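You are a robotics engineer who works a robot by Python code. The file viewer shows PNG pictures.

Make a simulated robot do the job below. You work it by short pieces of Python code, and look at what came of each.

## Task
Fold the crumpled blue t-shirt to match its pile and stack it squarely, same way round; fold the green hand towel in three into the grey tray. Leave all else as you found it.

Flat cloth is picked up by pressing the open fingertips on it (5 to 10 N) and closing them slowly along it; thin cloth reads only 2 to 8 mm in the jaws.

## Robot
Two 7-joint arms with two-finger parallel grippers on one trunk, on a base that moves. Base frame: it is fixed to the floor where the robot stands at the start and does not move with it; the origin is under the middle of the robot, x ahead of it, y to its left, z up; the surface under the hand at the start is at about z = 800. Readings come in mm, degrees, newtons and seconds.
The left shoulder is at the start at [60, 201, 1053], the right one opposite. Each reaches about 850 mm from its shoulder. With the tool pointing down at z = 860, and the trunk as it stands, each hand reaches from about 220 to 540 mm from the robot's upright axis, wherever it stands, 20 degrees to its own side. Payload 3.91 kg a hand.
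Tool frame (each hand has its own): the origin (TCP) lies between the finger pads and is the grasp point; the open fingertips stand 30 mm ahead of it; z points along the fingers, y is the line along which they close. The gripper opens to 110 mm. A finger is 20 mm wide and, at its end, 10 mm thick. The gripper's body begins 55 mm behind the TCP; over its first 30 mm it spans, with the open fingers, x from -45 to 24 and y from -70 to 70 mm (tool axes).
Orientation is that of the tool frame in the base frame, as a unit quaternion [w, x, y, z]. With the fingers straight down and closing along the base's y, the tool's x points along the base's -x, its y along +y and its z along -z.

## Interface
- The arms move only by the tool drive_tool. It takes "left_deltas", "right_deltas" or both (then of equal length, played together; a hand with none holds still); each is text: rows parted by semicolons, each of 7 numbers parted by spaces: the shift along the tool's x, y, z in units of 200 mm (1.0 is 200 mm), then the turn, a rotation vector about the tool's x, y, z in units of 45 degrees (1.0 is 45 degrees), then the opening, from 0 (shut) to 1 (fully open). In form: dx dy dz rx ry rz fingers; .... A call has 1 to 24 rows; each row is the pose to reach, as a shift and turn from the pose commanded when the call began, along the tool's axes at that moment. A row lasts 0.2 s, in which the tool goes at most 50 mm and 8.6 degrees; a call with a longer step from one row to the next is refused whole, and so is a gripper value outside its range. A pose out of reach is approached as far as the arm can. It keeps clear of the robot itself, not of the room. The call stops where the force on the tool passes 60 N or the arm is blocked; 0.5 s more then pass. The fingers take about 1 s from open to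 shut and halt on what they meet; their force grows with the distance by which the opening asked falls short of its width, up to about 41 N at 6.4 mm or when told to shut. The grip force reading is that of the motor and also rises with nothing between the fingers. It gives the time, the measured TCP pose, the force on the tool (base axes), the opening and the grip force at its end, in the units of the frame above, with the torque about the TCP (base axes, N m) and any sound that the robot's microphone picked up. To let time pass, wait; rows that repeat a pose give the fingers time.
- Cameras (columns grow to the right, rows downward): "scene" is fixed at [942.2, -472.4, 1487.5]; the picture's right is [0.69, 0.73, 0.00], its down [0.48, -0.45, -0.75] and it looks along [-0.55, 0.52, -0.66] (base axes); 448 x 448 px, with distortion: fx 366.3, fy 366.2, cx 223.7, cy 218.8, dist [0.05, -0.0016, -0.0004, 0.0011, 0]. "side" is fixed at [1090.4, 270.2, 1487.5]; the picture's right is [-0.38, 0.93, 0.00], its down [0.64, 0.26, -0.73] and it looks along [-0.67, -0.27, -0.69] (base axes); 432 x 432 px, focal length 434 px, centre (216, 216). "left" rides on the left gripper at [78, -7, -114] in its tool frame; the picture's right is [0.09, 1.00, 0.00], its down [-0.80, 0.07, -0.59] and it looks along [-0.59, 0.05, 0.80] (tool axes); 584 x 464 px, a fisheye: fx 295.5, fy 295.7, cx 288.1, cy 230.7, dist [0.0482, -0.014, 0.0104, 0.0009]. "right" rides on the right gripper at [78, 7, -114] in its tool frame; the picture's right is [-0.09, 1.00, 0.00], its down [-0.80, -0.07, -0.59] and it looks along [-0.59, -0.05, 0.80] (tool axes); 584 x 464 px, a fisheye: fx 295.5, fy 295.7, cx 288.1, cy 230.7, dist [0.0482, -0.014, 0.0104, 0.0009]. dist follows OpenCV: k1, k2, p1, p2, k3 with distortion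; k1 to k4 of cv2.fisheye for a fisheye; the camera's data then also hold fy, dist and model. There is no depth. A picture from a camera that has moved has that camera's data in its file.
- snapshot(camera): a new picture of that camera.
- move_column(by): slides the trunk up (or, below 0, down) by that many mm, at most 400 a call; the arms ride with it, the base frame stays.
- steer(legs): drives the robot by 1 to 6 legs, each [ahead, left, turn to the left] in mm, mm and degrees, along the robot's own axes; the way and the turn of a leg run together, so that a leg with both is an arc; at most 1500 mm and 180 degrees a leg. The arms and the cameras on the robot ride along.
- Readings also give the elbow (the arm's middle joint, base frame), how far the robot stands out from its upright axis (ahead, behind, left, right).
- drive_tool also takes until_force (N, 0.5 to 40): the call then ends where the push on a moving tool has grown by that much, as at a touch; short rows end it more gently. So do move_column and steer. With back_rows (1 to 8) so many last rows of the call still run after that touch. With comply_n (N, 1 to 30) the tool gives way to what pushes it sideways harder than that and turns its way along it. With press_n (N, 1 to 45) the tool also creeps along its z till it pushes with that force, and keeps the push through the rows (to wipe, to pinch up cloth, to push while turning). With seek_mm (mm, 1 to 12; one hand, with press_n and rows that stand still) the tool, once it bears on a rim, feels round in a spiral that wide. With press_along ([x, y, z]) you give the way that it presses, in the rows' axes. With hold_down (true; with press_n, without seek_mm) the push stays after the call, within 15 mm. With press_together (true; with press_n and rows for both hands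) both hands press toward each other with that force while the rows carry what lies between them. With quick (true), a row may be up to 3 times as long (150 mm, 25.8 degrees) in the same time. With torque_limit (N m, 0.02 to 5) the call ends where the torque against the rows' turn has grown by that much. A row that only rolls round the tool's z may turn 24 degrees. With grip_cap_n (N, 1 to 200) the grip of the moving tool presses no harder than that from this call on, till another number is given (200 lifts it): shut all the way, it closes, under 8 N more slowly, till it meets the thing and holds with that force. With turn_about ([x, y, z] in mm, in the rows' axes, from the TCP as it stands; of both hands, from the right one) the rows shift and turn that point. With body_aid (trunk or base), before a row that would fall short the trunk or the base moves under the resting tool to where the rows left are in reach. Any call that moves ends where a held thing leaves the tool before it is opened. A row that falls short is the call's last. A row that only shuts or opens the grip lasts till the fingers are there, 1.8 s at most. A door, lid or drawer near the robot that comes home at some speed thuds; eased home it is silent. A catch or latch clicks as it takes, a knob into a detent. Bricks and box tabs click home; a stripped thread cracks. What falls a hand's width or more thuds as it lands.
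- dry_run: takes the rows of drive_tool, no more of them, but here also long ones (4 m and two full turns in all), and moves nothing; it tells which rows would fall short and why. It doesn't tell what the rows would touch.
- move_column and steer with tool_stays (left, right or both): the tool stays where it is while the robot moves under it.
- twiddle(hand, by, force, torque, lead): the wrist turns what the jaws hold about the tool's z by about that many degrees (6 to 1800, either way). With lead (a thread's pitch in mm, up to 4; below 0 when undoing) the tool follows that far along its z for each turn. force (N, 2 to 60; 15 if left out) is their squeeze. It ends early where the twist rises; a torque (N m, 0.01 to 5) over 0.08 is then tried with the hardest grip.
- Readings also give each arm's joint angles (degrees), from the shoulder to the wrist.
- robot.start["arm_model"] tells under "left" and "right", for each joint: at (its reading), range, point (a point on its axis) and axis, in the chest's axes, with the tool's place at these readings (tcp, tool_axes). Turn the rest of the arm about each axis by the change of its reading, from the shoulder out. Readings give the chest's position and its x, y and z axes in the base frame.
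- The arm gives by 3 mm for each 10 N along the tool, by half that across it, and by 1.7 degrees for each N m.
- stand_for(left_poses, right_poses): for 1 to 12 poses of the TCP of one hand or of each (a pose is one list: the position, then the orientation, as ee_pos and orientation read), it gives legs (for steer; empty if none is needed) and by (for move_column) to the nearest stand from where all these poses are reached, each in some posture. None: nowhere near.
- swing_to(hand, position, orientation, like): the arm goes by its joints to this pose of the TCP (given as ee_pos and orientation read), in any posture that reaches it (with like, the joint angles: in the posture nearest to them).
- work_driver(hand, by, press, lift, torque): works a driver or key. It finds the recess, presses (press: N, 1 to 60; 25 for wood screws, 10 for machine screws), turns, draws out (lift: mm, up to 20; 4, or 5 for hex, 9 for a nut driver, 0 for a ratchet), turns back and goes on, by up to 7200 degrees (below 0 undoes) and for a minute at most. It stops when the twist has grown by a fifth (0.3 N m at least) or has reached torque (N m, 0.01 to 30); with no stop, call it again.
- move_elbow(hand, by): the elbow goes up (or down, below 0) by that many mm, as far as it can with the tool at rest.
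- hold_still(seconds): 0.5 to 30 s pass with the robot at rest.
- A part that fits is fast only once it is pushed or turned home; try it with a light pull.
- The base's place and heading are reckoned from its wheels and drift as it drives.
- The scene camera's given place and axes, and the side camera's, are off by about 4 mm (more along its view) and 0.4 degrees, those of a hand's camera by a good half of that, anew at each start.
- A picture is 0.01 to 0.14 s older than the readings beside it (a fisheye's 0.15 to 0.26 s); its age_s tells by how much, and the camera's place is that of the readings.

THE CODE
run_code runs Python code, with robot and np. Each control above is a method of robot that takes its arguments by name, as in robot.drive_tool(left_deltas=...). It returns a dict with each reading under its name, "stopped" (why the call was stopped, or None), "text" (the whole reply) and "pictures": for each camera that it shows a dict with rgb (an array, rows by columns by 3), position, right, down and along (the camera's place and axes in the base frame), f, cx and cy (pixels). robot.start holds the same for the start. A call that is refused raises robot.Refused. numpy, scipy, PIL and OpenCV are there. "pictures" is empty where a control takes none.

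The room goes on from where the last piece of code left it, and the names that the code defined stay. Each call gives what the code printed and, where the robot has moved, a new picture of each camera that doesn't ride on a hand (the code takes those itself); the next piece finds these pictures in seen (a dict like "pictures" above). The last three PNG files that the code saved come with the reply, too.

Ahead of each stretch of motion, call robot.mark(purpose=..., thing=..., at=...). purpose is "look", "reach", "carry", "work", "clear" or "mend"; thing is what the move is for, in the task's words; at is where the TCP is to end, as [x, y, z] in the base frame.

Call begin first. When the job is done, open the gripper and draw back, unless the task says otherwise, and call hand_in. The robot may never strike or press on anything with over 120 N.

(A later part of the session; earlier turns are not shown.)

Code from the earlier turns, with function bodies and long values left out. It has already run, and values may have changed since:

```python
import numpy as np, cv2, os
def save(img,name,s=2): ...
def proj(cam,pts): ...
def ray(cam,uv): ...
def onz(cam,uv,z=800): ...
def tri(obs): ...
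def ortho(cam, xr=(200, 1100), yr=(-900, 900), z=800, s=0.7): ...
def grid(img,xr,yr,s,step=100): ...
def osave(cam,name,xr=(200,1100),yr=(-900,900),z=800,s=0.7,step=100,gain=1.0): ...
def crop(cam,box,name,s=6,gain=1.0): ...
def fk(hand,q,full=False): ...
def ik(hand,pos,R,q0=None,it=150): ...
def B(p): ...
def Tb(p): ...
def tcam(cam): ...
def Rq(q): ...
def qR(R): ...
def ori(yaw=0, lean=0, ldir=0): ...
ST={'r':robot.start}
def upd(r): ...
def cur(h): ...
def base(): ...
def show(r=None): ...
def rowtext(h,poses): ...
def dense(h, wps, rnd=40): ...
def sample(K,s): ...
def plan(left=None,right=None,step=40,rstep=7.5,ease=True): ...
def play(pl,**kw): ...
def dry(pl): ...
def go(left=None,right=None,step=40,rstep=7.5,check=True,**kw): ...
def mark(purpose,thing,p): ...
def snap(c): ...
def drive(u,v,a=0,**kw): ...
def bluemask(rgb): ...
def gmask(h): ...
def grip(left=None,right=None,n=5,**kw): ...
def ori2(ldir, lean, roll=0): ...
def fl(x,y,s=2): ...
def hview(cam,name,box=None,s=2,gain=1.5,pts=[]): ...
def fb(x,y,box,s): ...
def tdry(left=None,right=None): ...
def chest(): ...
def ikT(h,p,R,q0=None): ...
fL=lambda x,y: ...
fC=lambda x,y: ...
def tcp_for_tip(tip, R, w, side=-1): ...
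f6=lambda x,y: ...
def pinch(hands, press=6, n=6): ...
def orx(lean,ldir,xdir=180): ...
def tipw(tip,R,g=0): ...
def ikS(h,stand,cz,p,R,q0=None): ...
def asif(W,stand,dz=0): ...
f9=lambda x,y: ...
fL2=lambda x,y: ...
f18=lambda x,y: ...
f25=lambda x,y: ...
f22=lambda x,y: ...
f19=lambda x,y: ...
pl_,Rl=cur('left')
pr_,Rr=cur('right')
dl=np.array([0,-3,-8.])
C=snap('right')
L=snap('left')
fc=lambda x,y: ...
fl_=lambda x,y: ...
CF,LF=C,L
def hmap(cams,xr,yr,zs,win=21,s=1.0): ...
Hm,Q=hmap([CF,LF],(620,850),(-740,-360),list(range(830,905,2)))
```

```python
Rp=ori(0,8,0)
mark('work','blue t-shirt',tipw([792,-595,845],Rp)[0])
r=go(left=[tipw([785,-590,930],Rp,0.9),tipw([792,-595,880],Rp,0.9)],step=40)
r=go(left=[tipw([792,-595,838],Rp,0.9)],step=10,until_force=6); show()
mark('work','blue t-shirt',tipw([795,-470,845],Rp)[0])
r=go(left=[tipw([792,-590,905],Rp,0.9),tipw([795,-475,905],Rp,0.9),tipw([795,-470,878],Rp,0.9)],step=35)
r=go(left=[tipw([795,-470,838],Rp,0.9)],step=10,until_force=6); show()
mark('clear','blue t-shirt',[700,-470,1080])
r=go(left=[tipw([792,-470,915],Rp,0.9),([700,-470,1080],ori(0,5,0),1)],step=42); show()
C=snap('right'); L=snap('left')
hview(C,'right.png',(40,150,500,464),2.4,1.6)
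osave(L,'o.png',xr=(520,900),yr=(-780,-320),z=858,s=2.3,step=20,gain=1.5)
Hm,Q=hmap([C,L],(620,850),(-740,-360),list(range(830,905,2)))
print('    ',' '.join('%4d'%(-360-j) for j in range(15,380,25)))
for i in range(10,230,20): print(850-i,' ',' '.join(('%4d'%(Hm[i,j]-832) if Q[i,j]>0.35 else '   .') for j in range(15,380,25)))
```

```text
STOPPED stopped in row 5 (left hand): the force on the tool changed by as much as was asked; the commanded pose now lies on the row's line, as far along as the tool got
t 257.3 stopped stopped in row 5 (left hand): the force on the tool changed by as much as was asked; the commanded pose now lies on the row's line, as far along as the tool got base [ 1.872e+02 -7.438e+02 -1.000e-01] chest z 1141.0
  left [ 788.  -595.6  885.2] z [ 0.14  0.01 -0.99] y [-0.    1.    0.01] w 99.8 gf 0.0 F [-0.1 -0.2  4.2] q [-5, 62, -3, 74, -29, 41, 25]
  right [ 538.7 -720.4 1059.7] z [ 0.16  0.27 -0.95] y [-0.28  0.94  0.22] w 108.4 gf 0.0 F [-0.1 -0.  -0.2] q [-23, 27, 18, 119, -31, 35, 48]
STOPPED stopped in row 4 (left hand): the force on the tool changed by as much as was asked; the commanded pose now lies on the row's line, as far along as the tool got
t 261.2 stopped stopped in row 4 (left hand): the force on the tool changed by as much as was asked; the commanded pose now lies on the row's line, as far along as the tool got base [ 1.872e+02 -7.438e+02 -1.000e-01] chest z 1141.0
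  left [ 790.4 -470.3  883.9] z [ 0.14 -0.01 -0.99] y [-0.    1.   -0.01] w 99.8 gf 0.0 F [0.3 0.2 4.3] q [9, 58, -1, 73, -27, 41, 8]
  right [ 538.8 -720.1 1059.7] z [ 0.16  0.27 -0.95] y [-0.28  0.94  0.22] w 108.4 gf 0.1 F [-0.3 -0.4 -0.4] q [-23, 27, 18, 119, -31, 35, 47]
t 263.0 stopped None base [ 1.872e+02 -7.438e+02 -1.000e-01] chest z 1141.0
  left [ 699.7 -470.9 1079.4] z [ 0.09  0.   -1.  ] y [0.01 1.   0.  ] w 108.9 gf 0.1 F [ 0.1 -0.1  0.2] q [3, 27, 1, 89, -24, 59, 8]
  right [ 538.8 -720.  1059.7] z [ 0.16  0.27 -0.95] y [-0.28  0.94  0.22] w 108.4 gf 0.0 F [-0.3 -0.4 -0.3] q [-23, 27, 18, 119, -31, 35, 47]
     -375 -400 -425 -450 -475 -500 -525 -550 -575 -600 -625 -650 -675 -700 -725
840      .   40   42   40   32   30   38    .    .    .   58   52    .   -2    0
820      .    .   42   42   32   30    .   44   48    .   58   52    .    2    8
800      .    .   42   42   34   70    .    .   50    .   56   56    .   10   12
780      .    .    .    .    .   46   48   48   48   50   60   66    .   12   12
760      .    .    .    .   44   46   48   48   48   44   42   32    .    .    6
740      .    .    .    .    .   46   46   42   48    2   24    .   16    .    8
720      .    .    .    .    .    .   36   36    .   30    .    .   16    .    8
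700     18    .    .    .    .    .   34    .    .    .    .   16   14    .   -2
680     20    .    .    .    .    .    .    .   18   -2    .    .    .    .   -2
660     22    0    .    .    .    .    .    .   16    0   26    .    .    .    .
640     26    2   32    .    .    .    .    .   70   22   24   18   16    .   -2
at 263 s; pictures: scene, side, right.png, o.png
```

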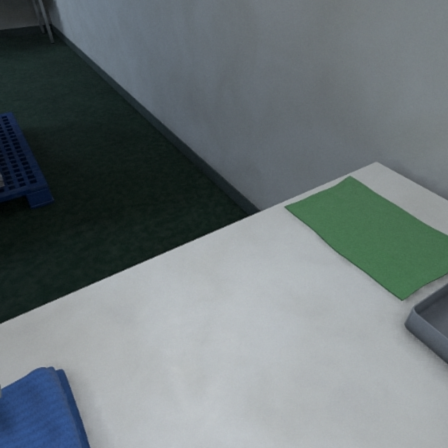

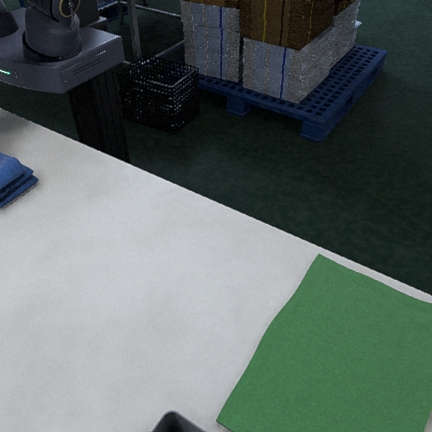

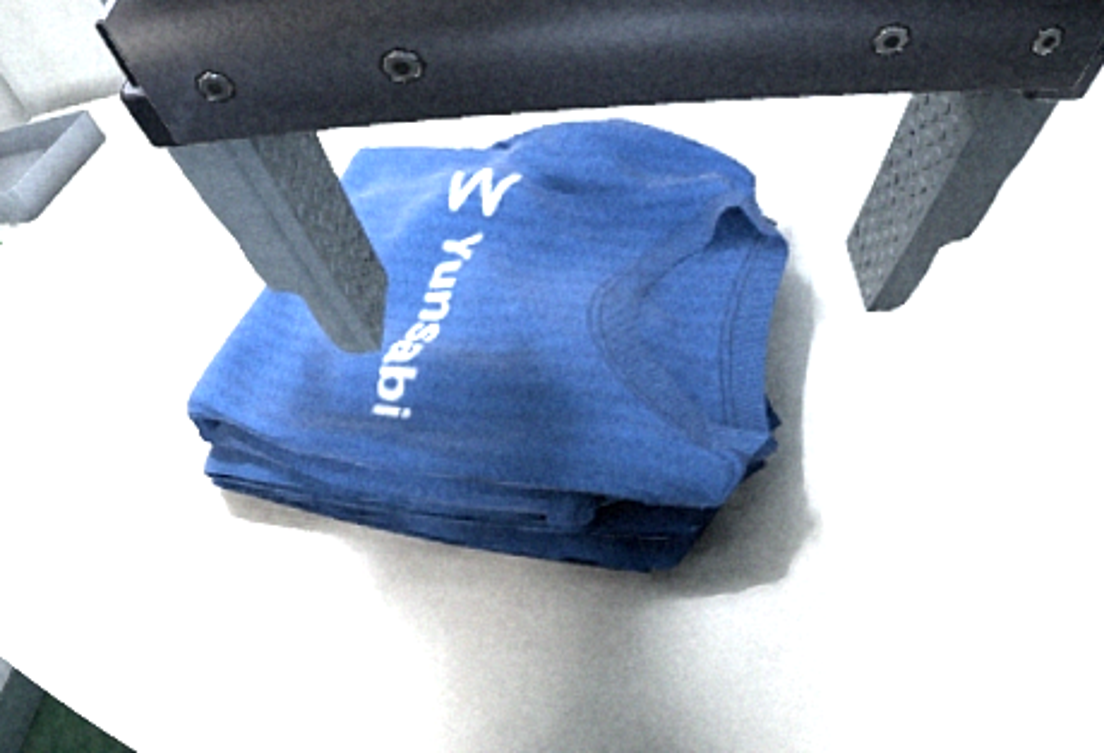

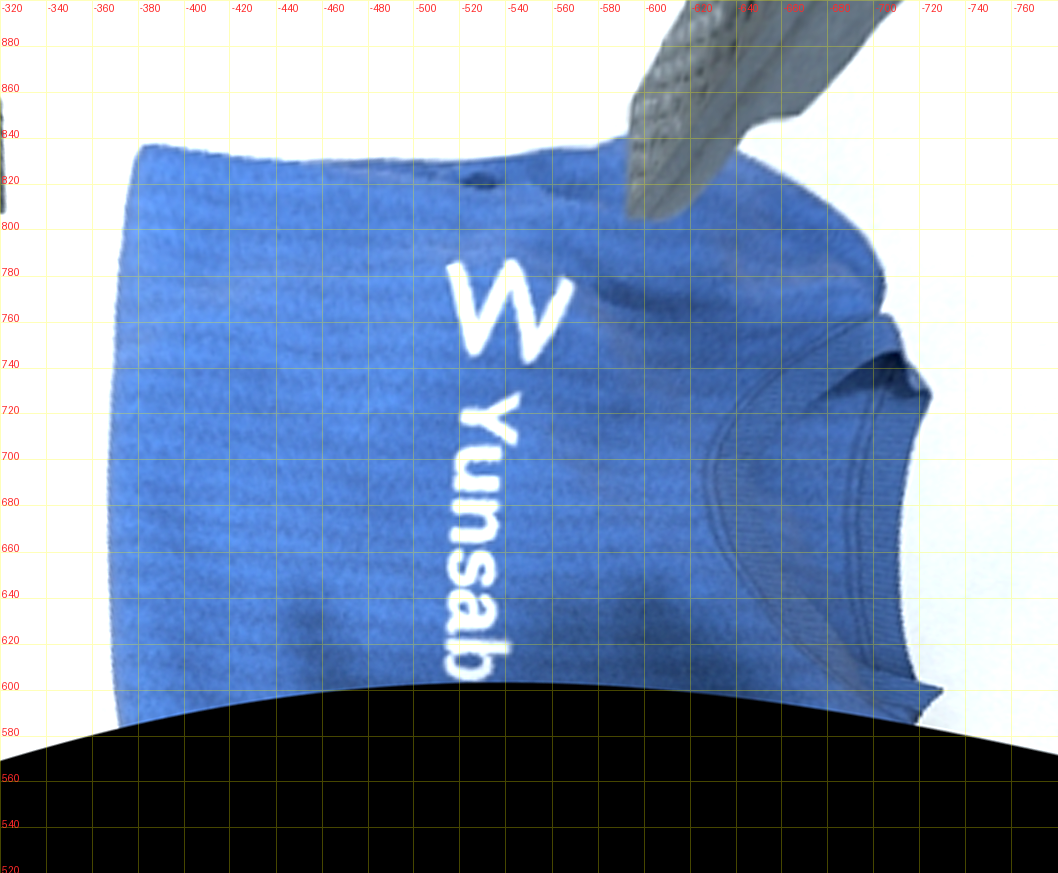

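```python
hview(C,'right.png',(220,185,390,300),6.5,1.7)
hview(L,'left.png',(330,260,520,420),6,1.7)
hview(LF,'c1.png',(320,270,510,430),6,1.7)
```

```text
at 263 s; pictures: right.png, left.png, c1.png
```

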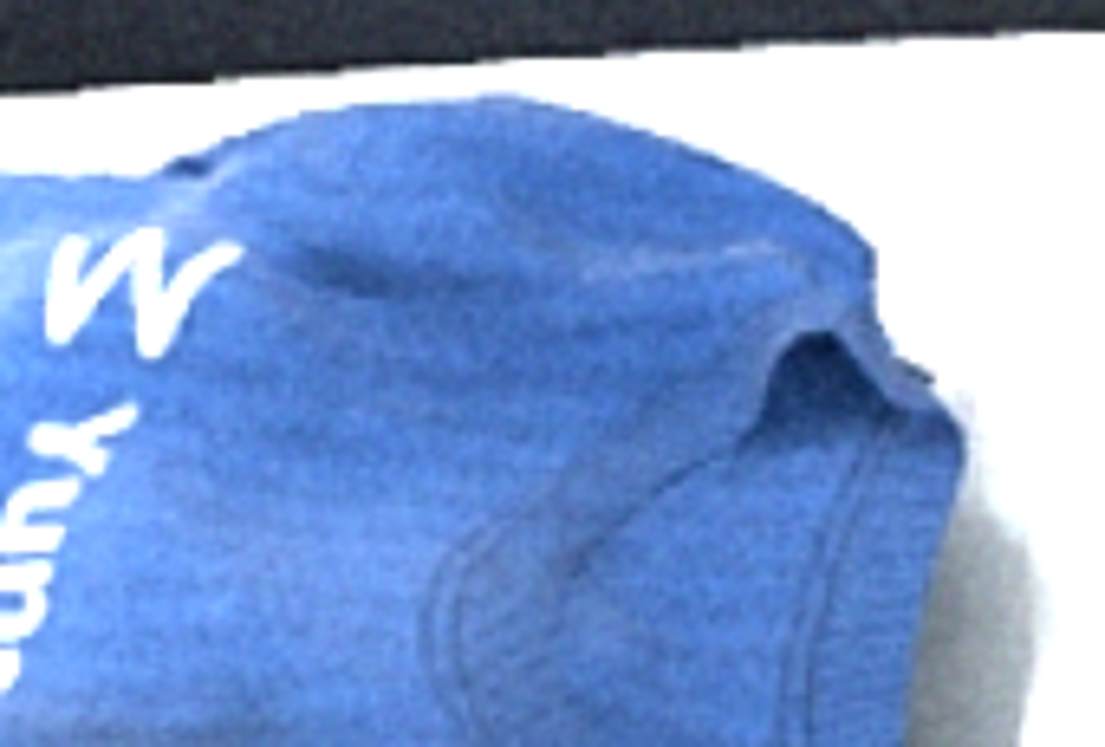

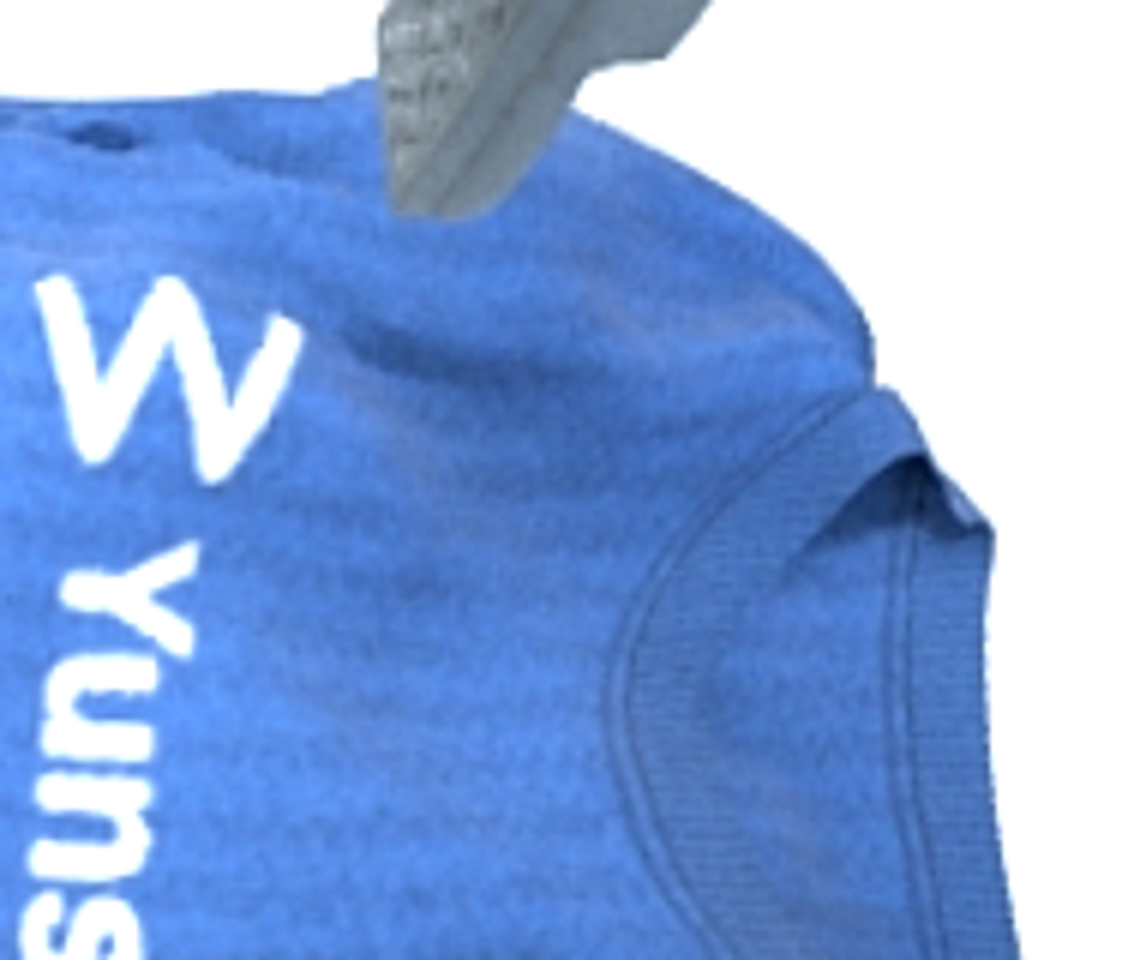

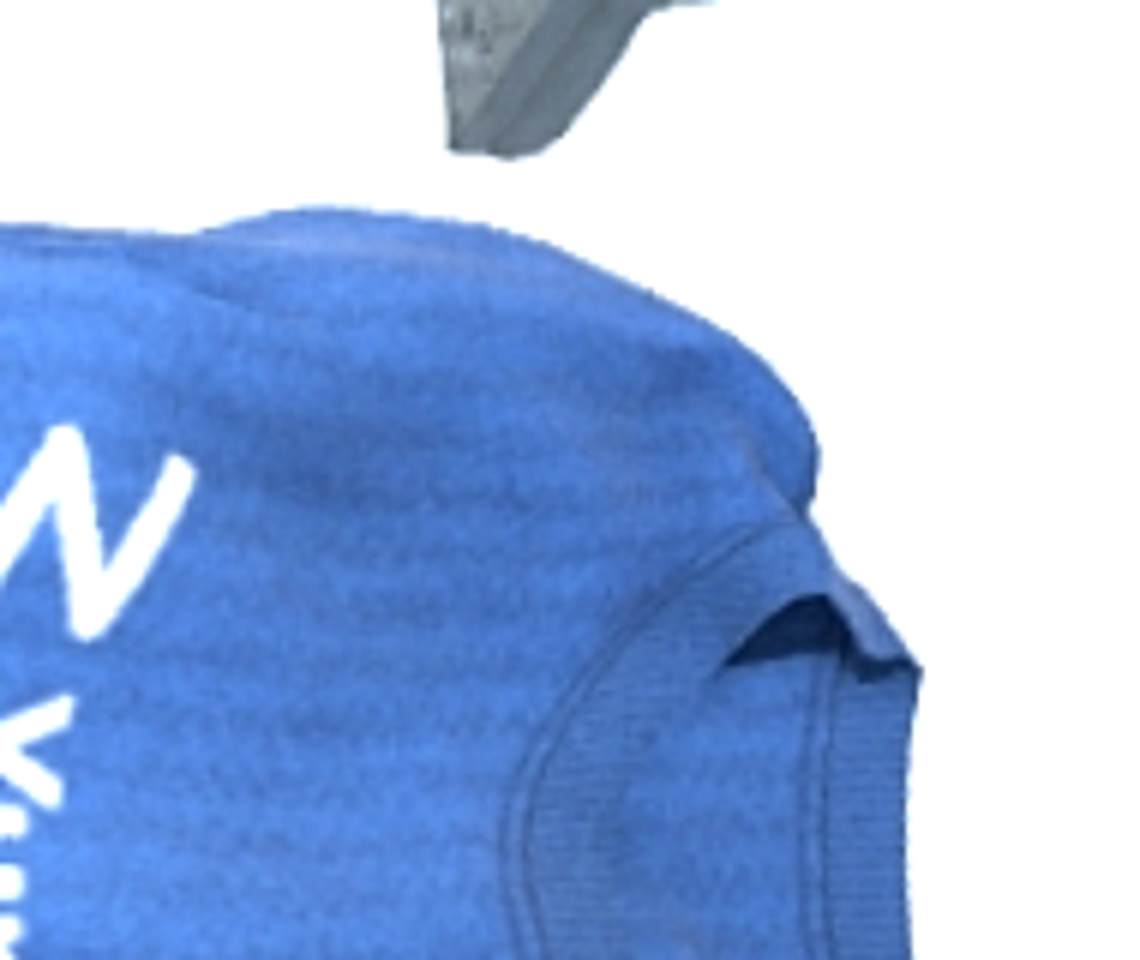

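```python
Rp=ori(0,12,-10)
mark('work','blue t-shirt',tipw([818,-660,860],Rp)[0])
r=go(left=[tipw([775,-640,925],Rp,0.3),tipw([785,-650,885],Rp,0.3)],step=40)
r=go(left=[tipw([790,-652,862],Rp,0.3),tipw([818,-660,859],Rp,0.3)],step=9); show()
mark('clear','blue t-shirt',[700,-500,1080])
r=go(left=[tipw([822,-661,915],Rp,0.3),([700,-500,1080],ori(0,5,0),1)],step=42); show()
C=snap('right'); L=snap('left')
hview(C,'right.png',(40,150,500,464),2.4,1.6)
osave(L,'o.png',xr=(520,900),yr=(-780,-320),z=858,s=2.3,step=20,gain=1.5)
Hm,Q=hmap([C,L],(620,870),(-740,-360),list(range(830,905,2)))
print('    ',' '.join('%4d'%(-360-j) for j in range(15,380,25)))
for i in range(10,250,20): print(870-i,' ',' '.join(('%4d'%(Hm[i,j]-832) if Q[i,j]>0.35 else '   .') for j in range(15,380,25)))
```

```text
t 267.0 stopped None base [ 1.872e+02 -7.438e+02 -1.000e-01] chest z 1141.0
  left [ 812.7 -658.   888.3] z [ 0.2  -0.03 -0.98] y [ 0.    1.   -0.03] w 33.5 gf 0.0 F [-0.5  0.   0.8] q [-9, 66, -1, 69, -30, 40, 30]
  right [ 538.7 -720.4 1059.8] z [ 0.16  0.27 -0.95] y [-0.28  0.94  0.22] w 108.4 gf 0.1 F [-0.2 -0.  -0.6] q [-23, 27, 18, 119, -31, 35, 48]
t 269.4 stopped None base [ 1.872e+02 -7.438e+02 -1.000e-01] chest z 1140.9
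  left [ 698.8 -501.2 1080.5] z [ 0.09 -0.   -1.  ] y [-0.  1. -0.] w 110.0 gf 0.1 F [ 0.3 -0.   0.2] q [0, 28, 1, 90, -24, 59, 13]
  right [ 538.9 -720.1 1059.6] z [ 0.16  0.27 -0.95] y [-0.28  0.94  0.22] w 108.4 gf 0.1 F [-0.4  0.2 -0.4] q [-23, 27, 18, 119, -31, 35, 47]
     -375 -400 -425 -450 -475 -500 -525 -550 -575 -600 -625 -650 -675 -700 -725
860      .    .    .    .    .    .    .    .    .    .    .    .    .    .    .
840      .    .    .    .   32   30    .    .   50   50    .    .   52    .    .
820      .    .   42   44   32   30   36   42   50   50    .    .   52    .    0
800      .    .   42   42   36   70    0    .    .   52   10    .    .    2    4
780      .    .    .    .    .   44   46   46   46    .    .   72    .    4    6
760      .    .    .    .    .   44   46   46   46    4   32   32    .    .    8
740      .    .    .    .    .   44   44   40   42    2    4    .    .   16    6
720      .    .    .    .    .    .    .    .    .    .    .    .   14    .    2
700     18    .    .    .    .    .    .    .    .   28    .   14   14    .    .
680     18    .    .    .    .    .   30    .   14   14    .    .    .   22    .
660     22    0    .    .    .    .    .    .   14   16    .    .    .    .    .
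640     26    0    0    .    .    .    .    .    .   38   38   16    .    .    .
at 269 s; pictures: scene, side, right.png, o.png
```

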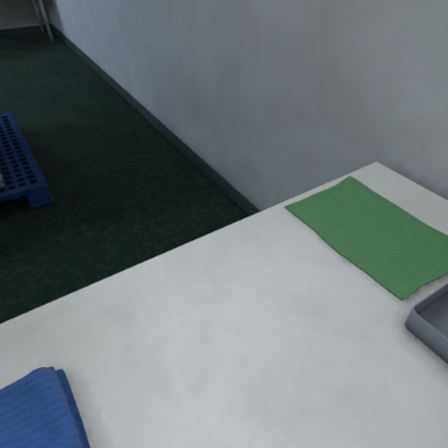

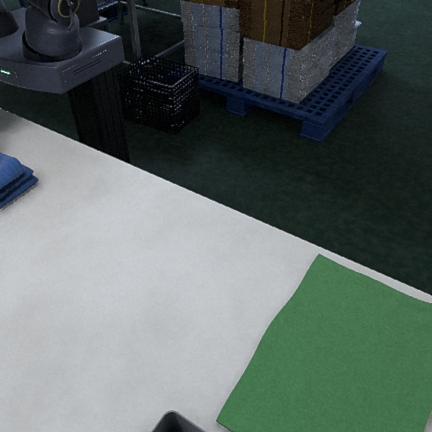

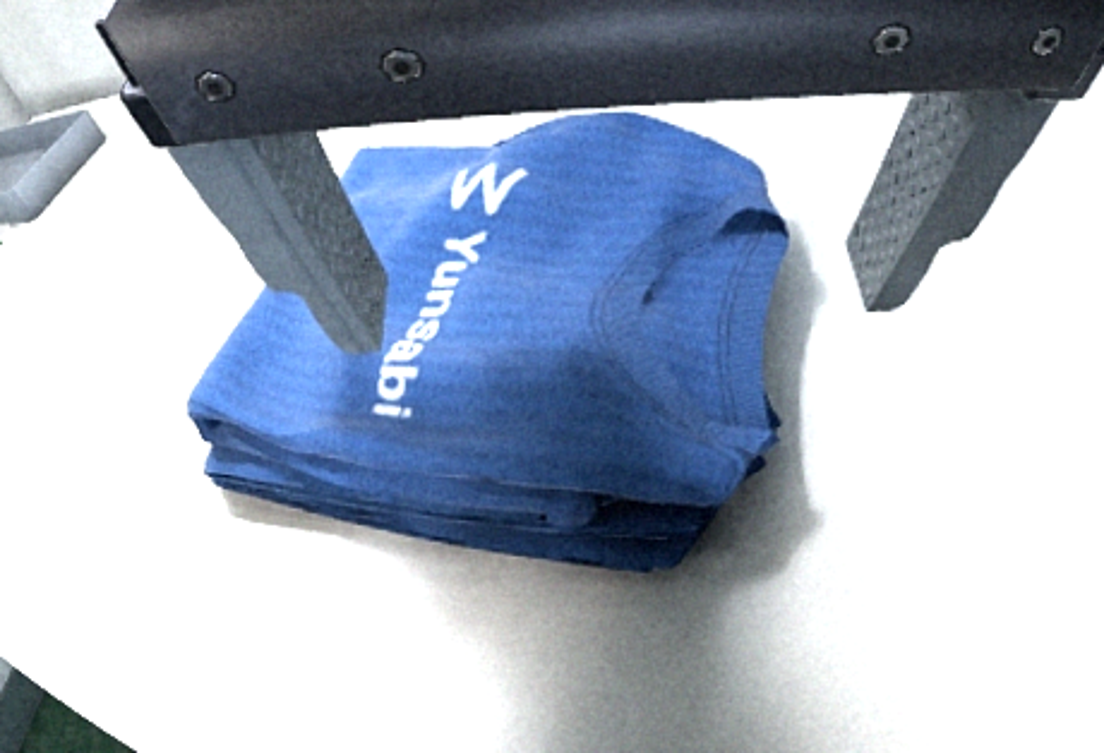

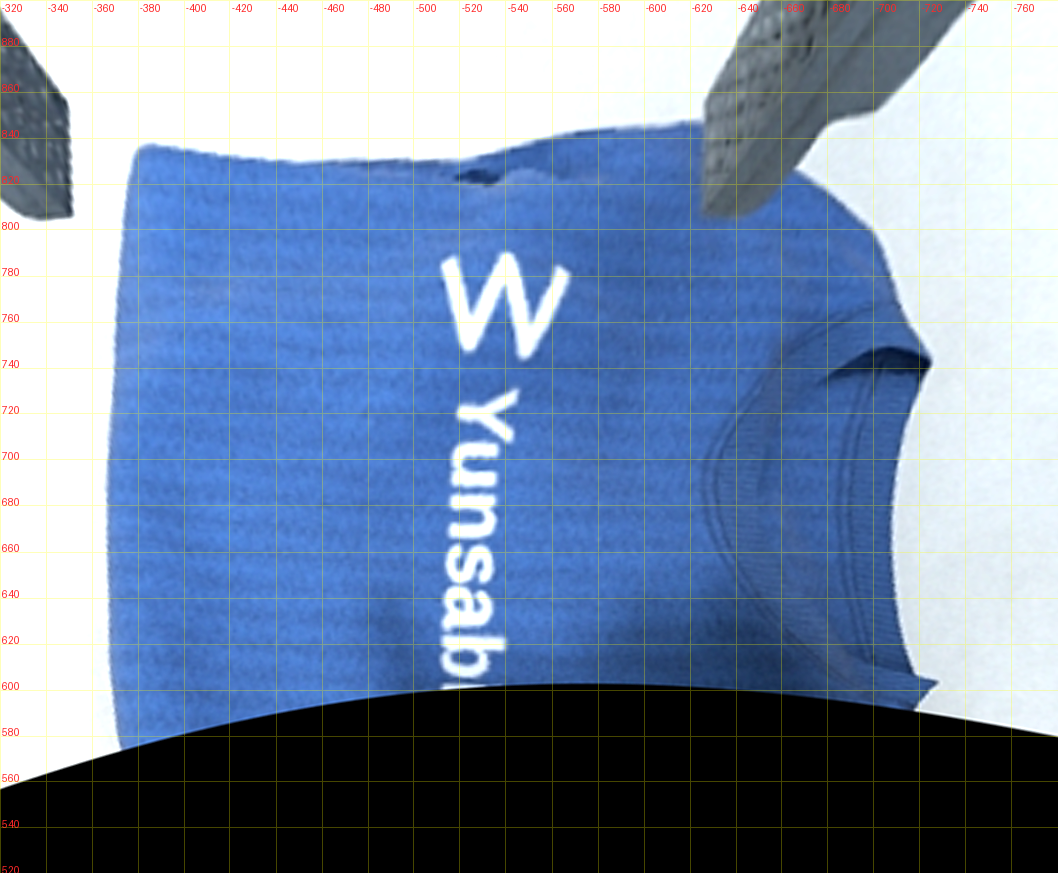

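```python
mark('reach','green hand towel',[622,523,1080])
r=drive(105,280,0); show(); print('elbow',Tb(r['left_elbow']).round(0),r['stands out'])
CT=snap('right'); LT=snap('left'); Sc=snap('scene'); Sd=snap('side')
hview(LT,'left.png',None,1.9,1.3)
osave(CT,'o1.png',xr=(350,1100),yr=(200,750),z=803,s=1.4,step=50,gain=1.2)
osave(LT,'o2.png',xr=(350,1100),yr=(200,750),z=803,s=1.4,step=50,gain=1.2)
```

```text
t 274.8 stopped None base [1.088e+02 3.136e+02 1.000e-01] chest z 1141.0
  left [ 618.5  558.9 1080.3] z [ 0.09  0.   -1.  ] y [-0.01  1.   -0.  ] w 110.0 gf 0.0 F [ 0.1 -0.1  0.3] q [0, 28, 1, 90, -24, 59, 13]
  right [ 459.9  338.9 1059.7] z [ 0.16  0.27 -0.95] y [-0.28  0.93  0.22] w 108.4 gf 0.2 F [ 0.1  0.1 -0.4] q [-23, 27, 18, 119, -31, 35, 47]
elbow [ 323.  616. 1422.] [550.0, 290.0, 370.0, 320.0]
at 275 s; pictures: scene, side, left.png, o1.png, o2.png
```

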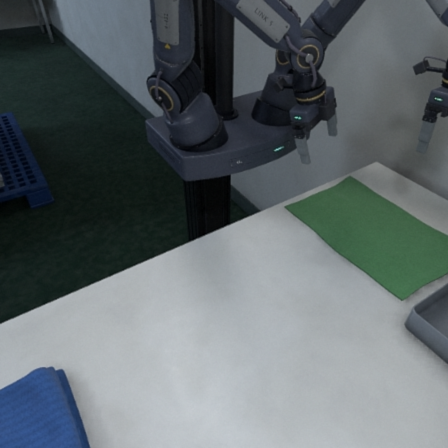

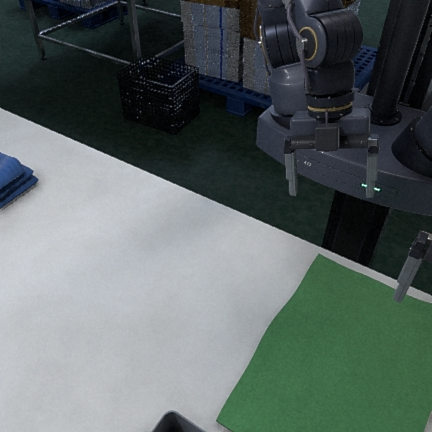

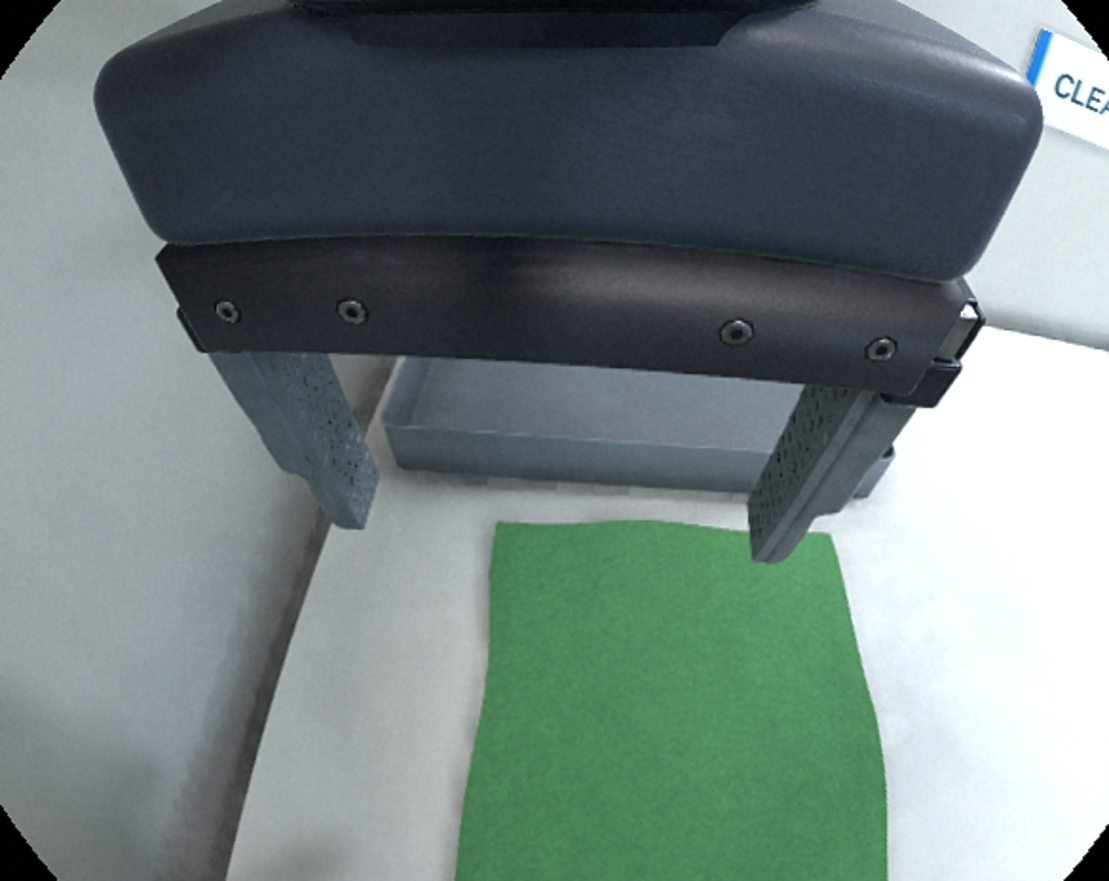

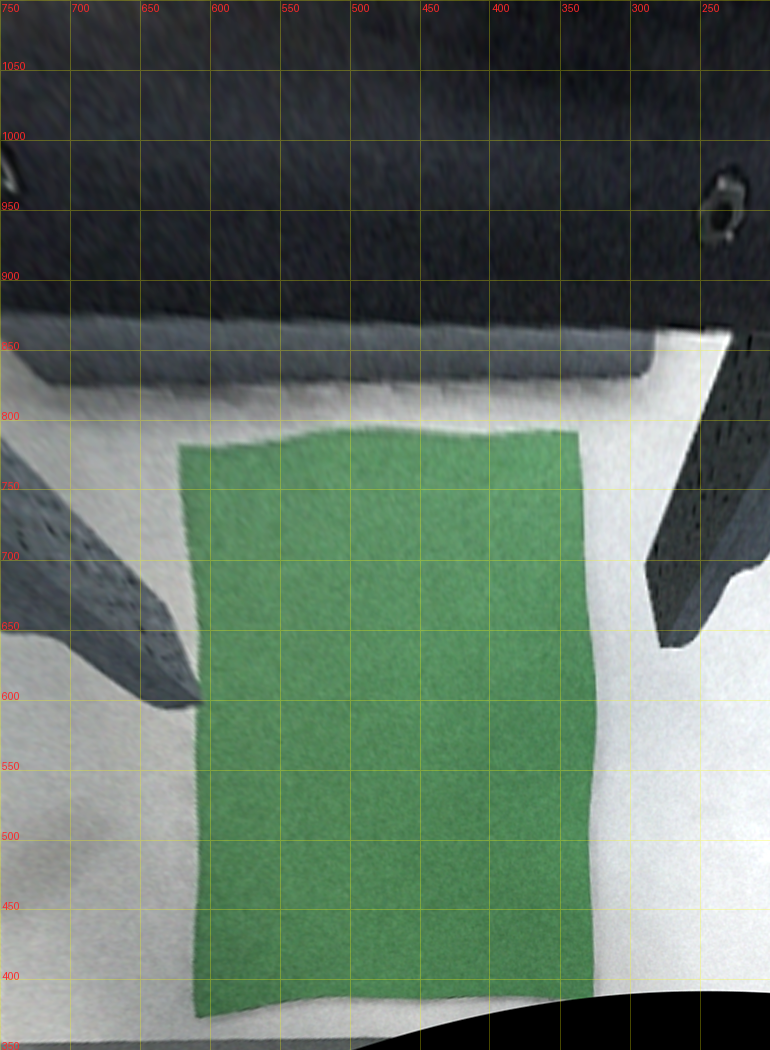

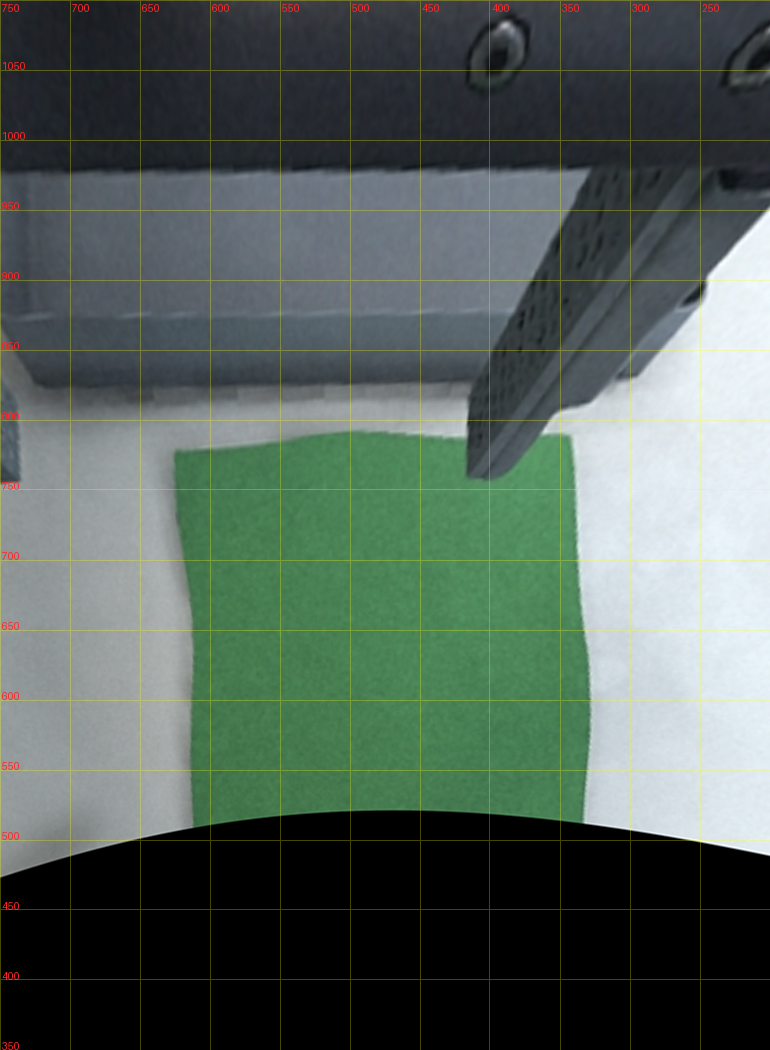

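```python
show()
SC=snap('scene'); SD=snap('side')
from PIL import Image
Image.fromarray(SC['rgb']).resize((896,896),Image.LANCZOS).save('/tmp/sc.png')
Image.fromarray(SD['rgb']).resize((864,864),Image.LANCZOS).save('/tmp/sd.png')
```

```text
t 274.8 stopped None base [1.088e+02 3.136e+02 1.000e-01] chest z 1141.0
  left [ 618.5  558.9 1080.3] z [ 0.09  0.   -1.  ] y [-0.01  1.   -0.  ] w 110.0 gf 0.0 F [ 0.1 -0.1  0.3] q [0, 28, 1, 90, -24, 59, 13]
  right [ 459.9  338.9 1059.7] z [ 0.16  0.27 -0.95] y [-0.28  0.93  0.22] w 108.4 gf 0.2 F [ 0.1  0.1 -0.4] q [-23, 27, 18, 119, -31, 35, 47]
at 275 s; pictures: sc.png, sd.png
```

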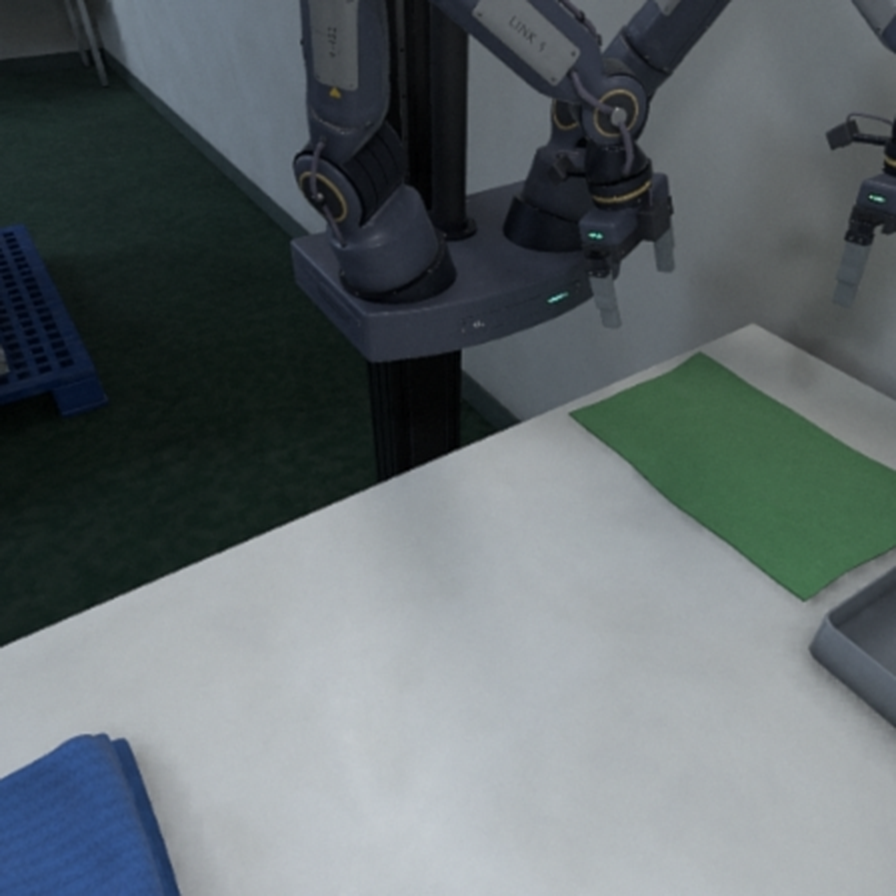

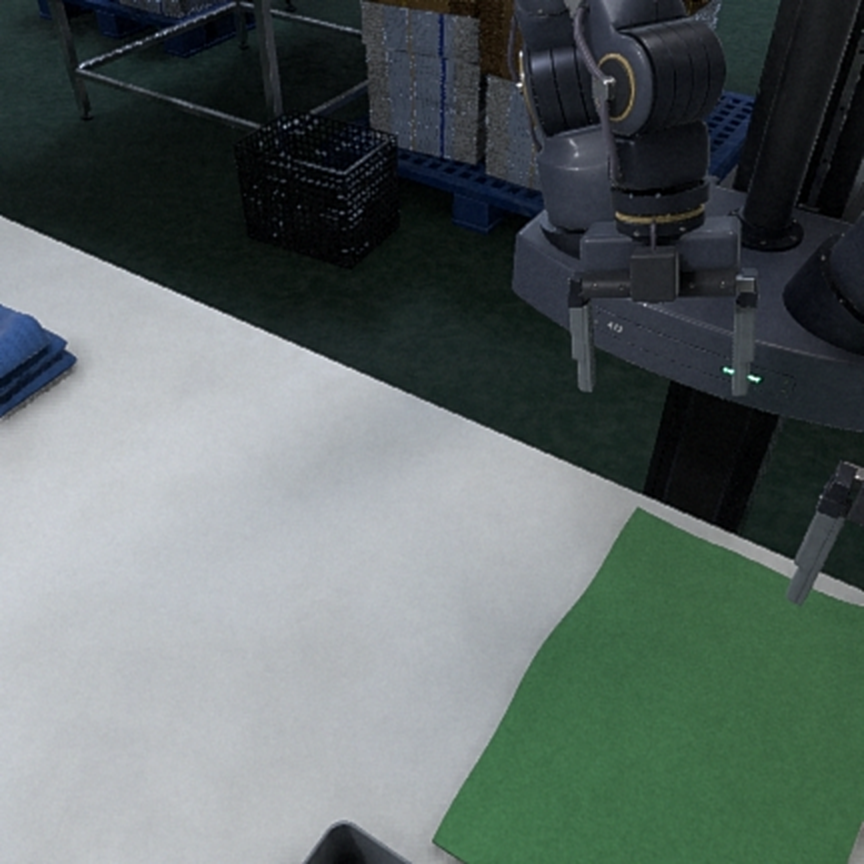

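```python
CL=snap('left'); CR=snap('right')
hview(CL,'/tmp/l.png',s=1.7,gain=1.3); hview(CR,'/tmp/r.png',s=1.7,gain=1.3)
osave(CL,'/tmp/o.png',xr=(300,1150),yr=(200,850),z=802,s=1.1,step=50,gain=1.3)
```

```text
at 275 s; pictures: l.png, r.png, o.png
```

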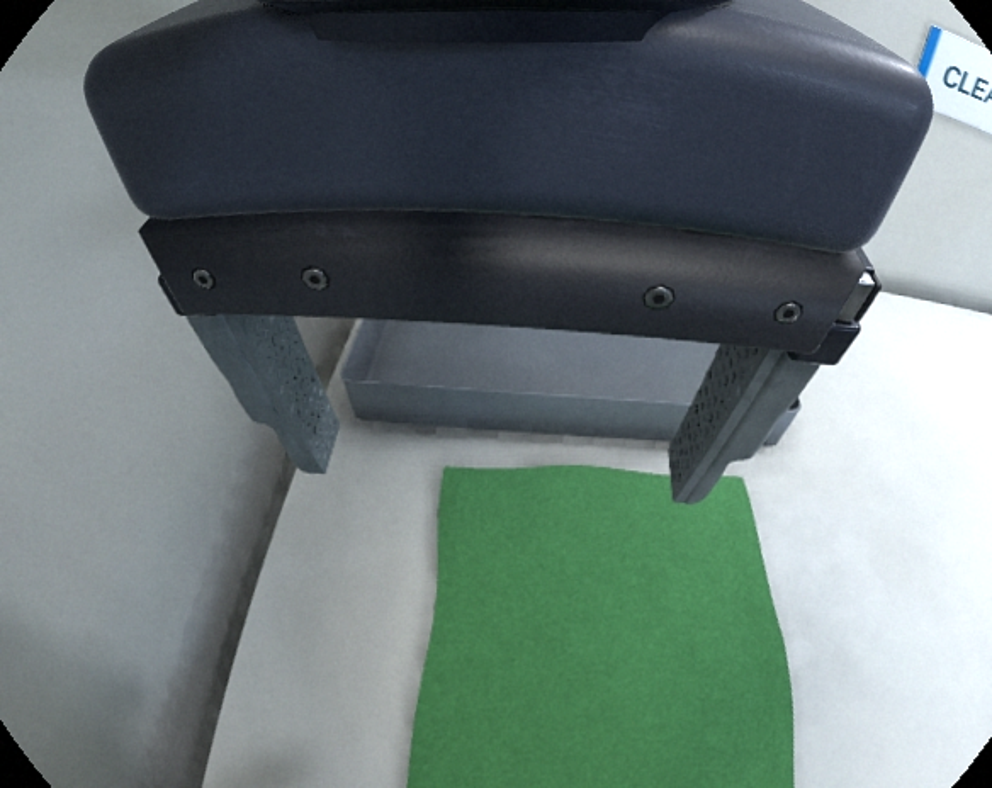

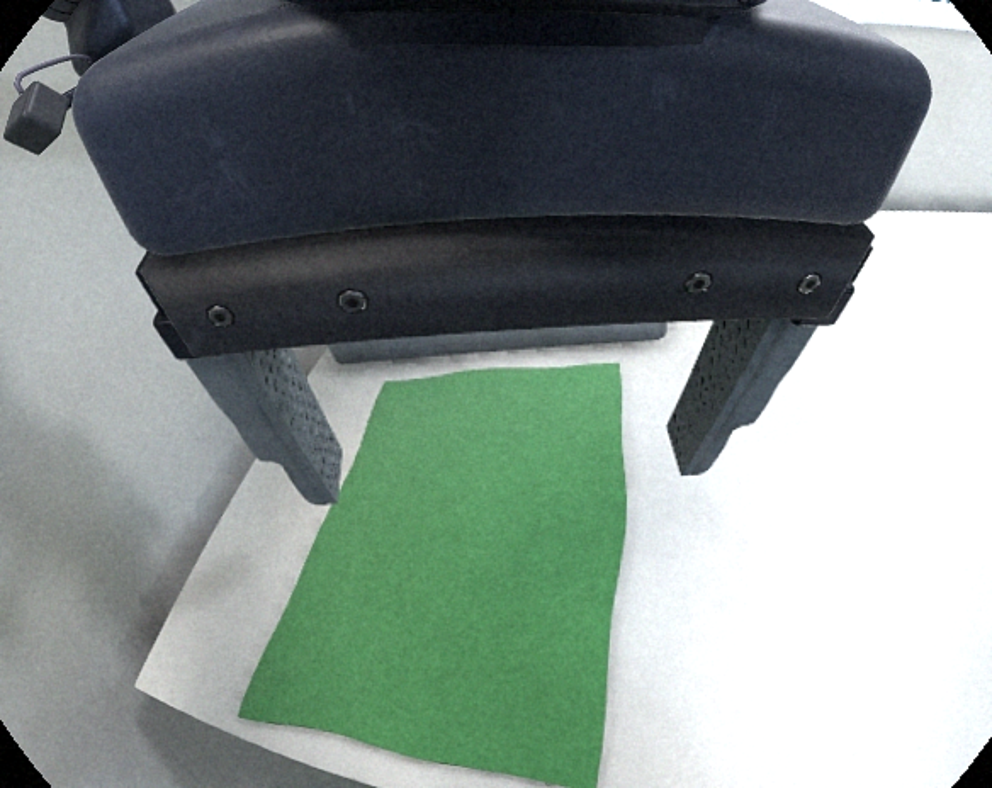

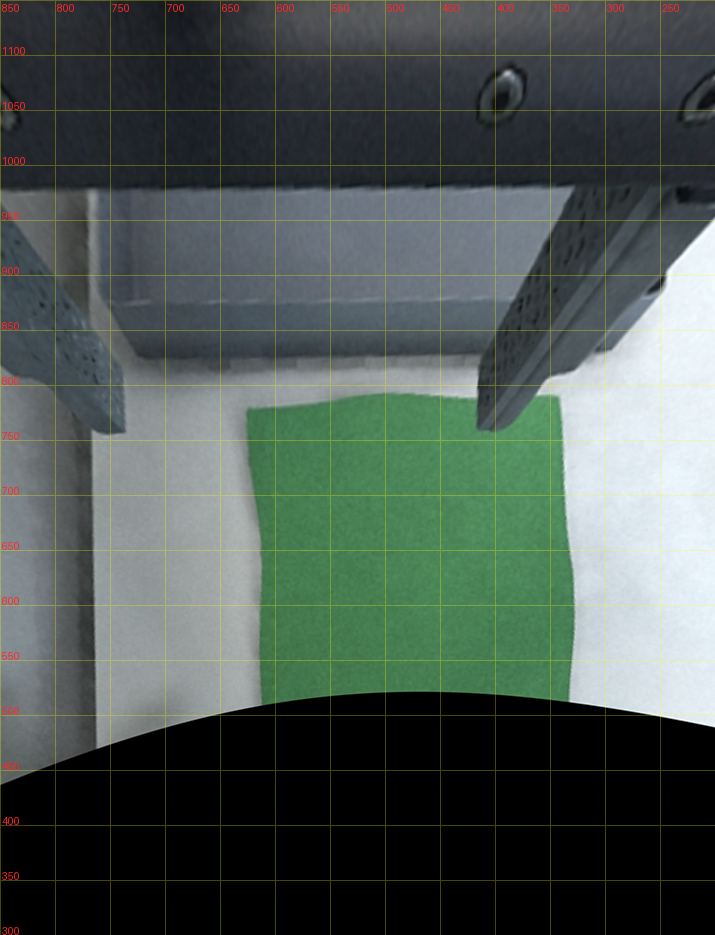

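```python
osave(CR,'/tmp/o.png',xr=(330,850),yr=(280,700),z=803,s=2,step=50,gain=1.2)
w=0.42
uL,uR=378+5+23,386+5+23
WL=[((uL+25,578,930),ori(-90),w),((uL,580,838),ori(-90),w)]
WR=[((uR+10,358,930),ori(90),w),((uR,358,838),ori(90),w)]
pl=plan(WL,WR)
N=len(pl['left']); print(N)
r=robot.dry_run(**{h+'_deltas':rowtext(h,ps[:24]) for h,ps in pl.items()})
print({k:v for k,v in r.items() if k!='pictures'})
print(robot.start['arm_model']['left'])
```

```text
16
{'stopped': None, 'text': 'every row is in reach', 'every row is in reach': ''}
{'at': [-2.14, 2.32, 0.52, 111.24, -21.6, 68.9, 11.0], 'range': [[-129.0, 129.0], [-84.0, 118.0], [-147.0, 147.0], [2.0, 152.0], [-164.0, 164.0], [-115.0, 115.0], [-172.0, 172.0]], 'point': [[58.8, 145.9, -150.8], [58.6, 201.0, 0.4], [62.6, 235.6, 95.6], [71.9, 316.2, 317.9], [163.3, 298.5, 282.0], [357.7, 261.0, 205.7], [357.8, 261.1, 135.7]], 'axis': [[-0.0012, 0.3425, 0.9395], [0.0377, 0.9389, -0.3422], [-0.0392, -0.3408, -0.9393], [0.0468, 0.9384, -0.3425], [-0.9162, 0.1769, 0.3597], [0.19, 0.9818, 0.0011], [-0.0007, -0.001, 1.0]], 'slides': [False, False, False, False, False, False, False], 'tcp': [357.8, 261.2, 0.7], 'tool_axes': [[-1.0, -0.0009, -0.0007], [-0.0009, 1.0, 0.001], [0.0007, 0.001, -1.0]]}
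at 275 s; pictures: scene, side, o.png
```

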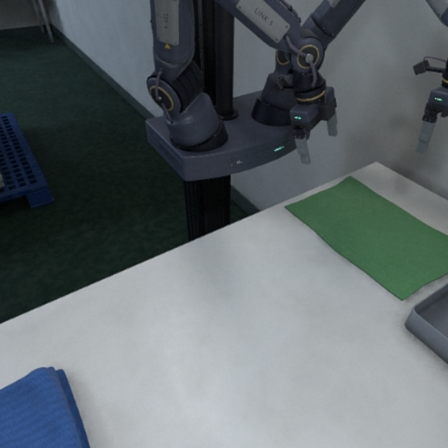

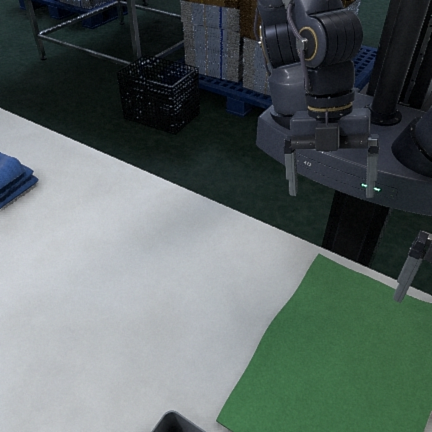

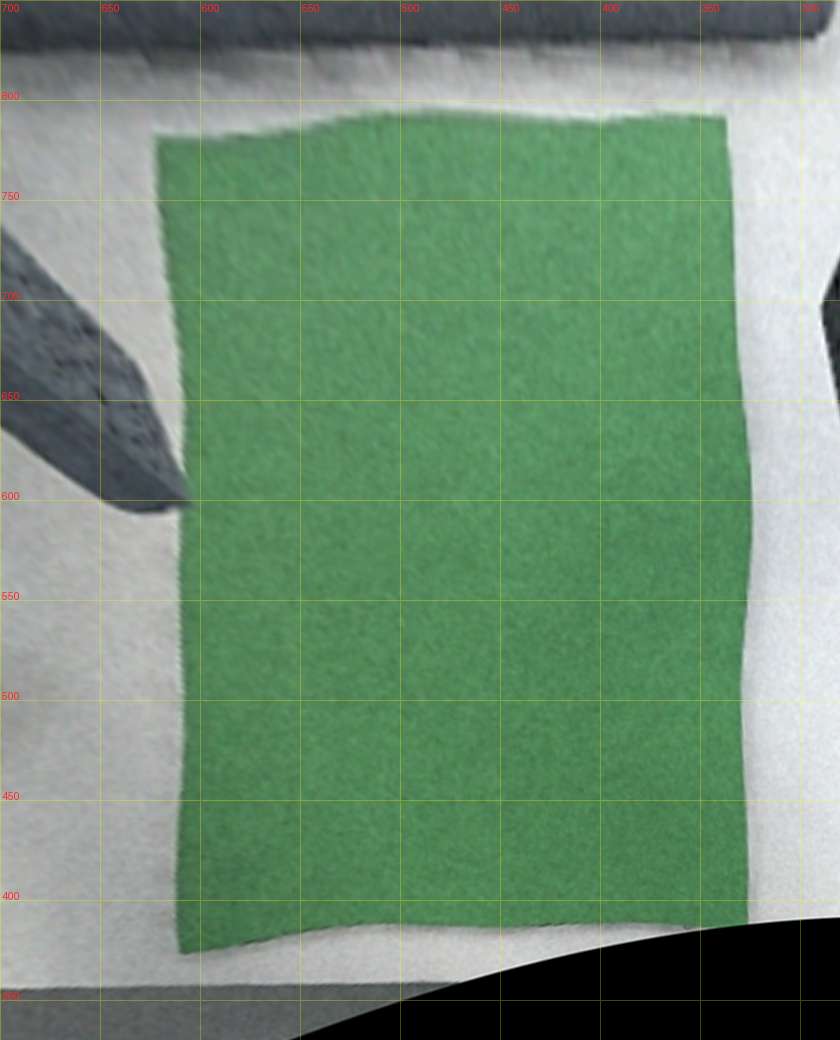

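```python
def foldarc(u0,v0,rho,sgn,yaw,lean=45,zend=826,n=6,v1=None,k=0.92,l0=0):
    # tips go from (u0,v0) over a fold line rho away in direction sgn along u
    W=[]; v1=v0 if v1 is None else v1
    thE=np.pi-np.arcsin((zend-803)/(k*rho))
    for i in range(1,n+1):
        th=thE*i/n; x=rho*(1-np.cos(th)); z=803+k*rho*np.sin(th)
        f=np.clip((i/n-0.15)/0.85,0,1)
        W.append(tipw((u0+sgn*x,v0+(v1-v0)*i/n,z),ori(yaw,l0+(lean-l0)*f,180 if sgn>0 else 0),0))
    return W
for lean in (45,40,35):
    FL=foldarc(uL,580,76,1,-90,lean); FR=foldarc(uR,358,76,1,90,lean)
    eL=[(FL[-1][0]+[45,0,45],FL[-1][1],0.3)]; eR=[(FR[-1][0]+[45,0,45],FR[-1][1],0.3)]
    print(lean,FL[-1][0].round(),FR[-1][0].round()); tdry(WL+FL+eL,WR+FR+eR)
print(ST['r'].keys())
print(Tb(ST['r']['left_elbow']) if 'left_elbow' in ST['r'] else None)
```

```text
45 [575. 580. 847.] [583. 358. 847.]
right hand would fall short: row 23, 24 (row 23: joint 6 at its end (1 is at the shoulder); short by 7.0 mm and 0.0 degrees; no clear posture reaches the last pose from here; it does with the base 100.0 mm ahead and 0.0 to the left; it does with the tool turned by [-6.0, -29.0, 0.0] degrees about the base axes; with body_aid the robot looks for a place from which the rows are in reach)
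40 [573. 580. 849.] [581. 358. 849.]
every row is in reach
35 [571. 580. 851.] [579. 358. 851.]
every row is in reach
dict_keys(['stopped', 'text', 'time_s', 'left_ee_pos', 'left_orientation', 'left_contact_force', 'left_wrist_torque', 'left_grip_width', 'left_grip_force', 'left_joint angles', 'left_elbow', 'right_ee_pos', 'right_orientation', 'right_contact_force', 'right_wrist_torque', 'right_grip_width', 'right_grip_force', 'right_joint angles', 'right_elbow', 'trunk travel left (down, up)', 'robot x, y, heading', 'stands out', 'chest position', 'chest axes', 'pictures'])
[ 323.30042272  615.73195196 1422.        ]
at 275 s; pictures: scene, side
```

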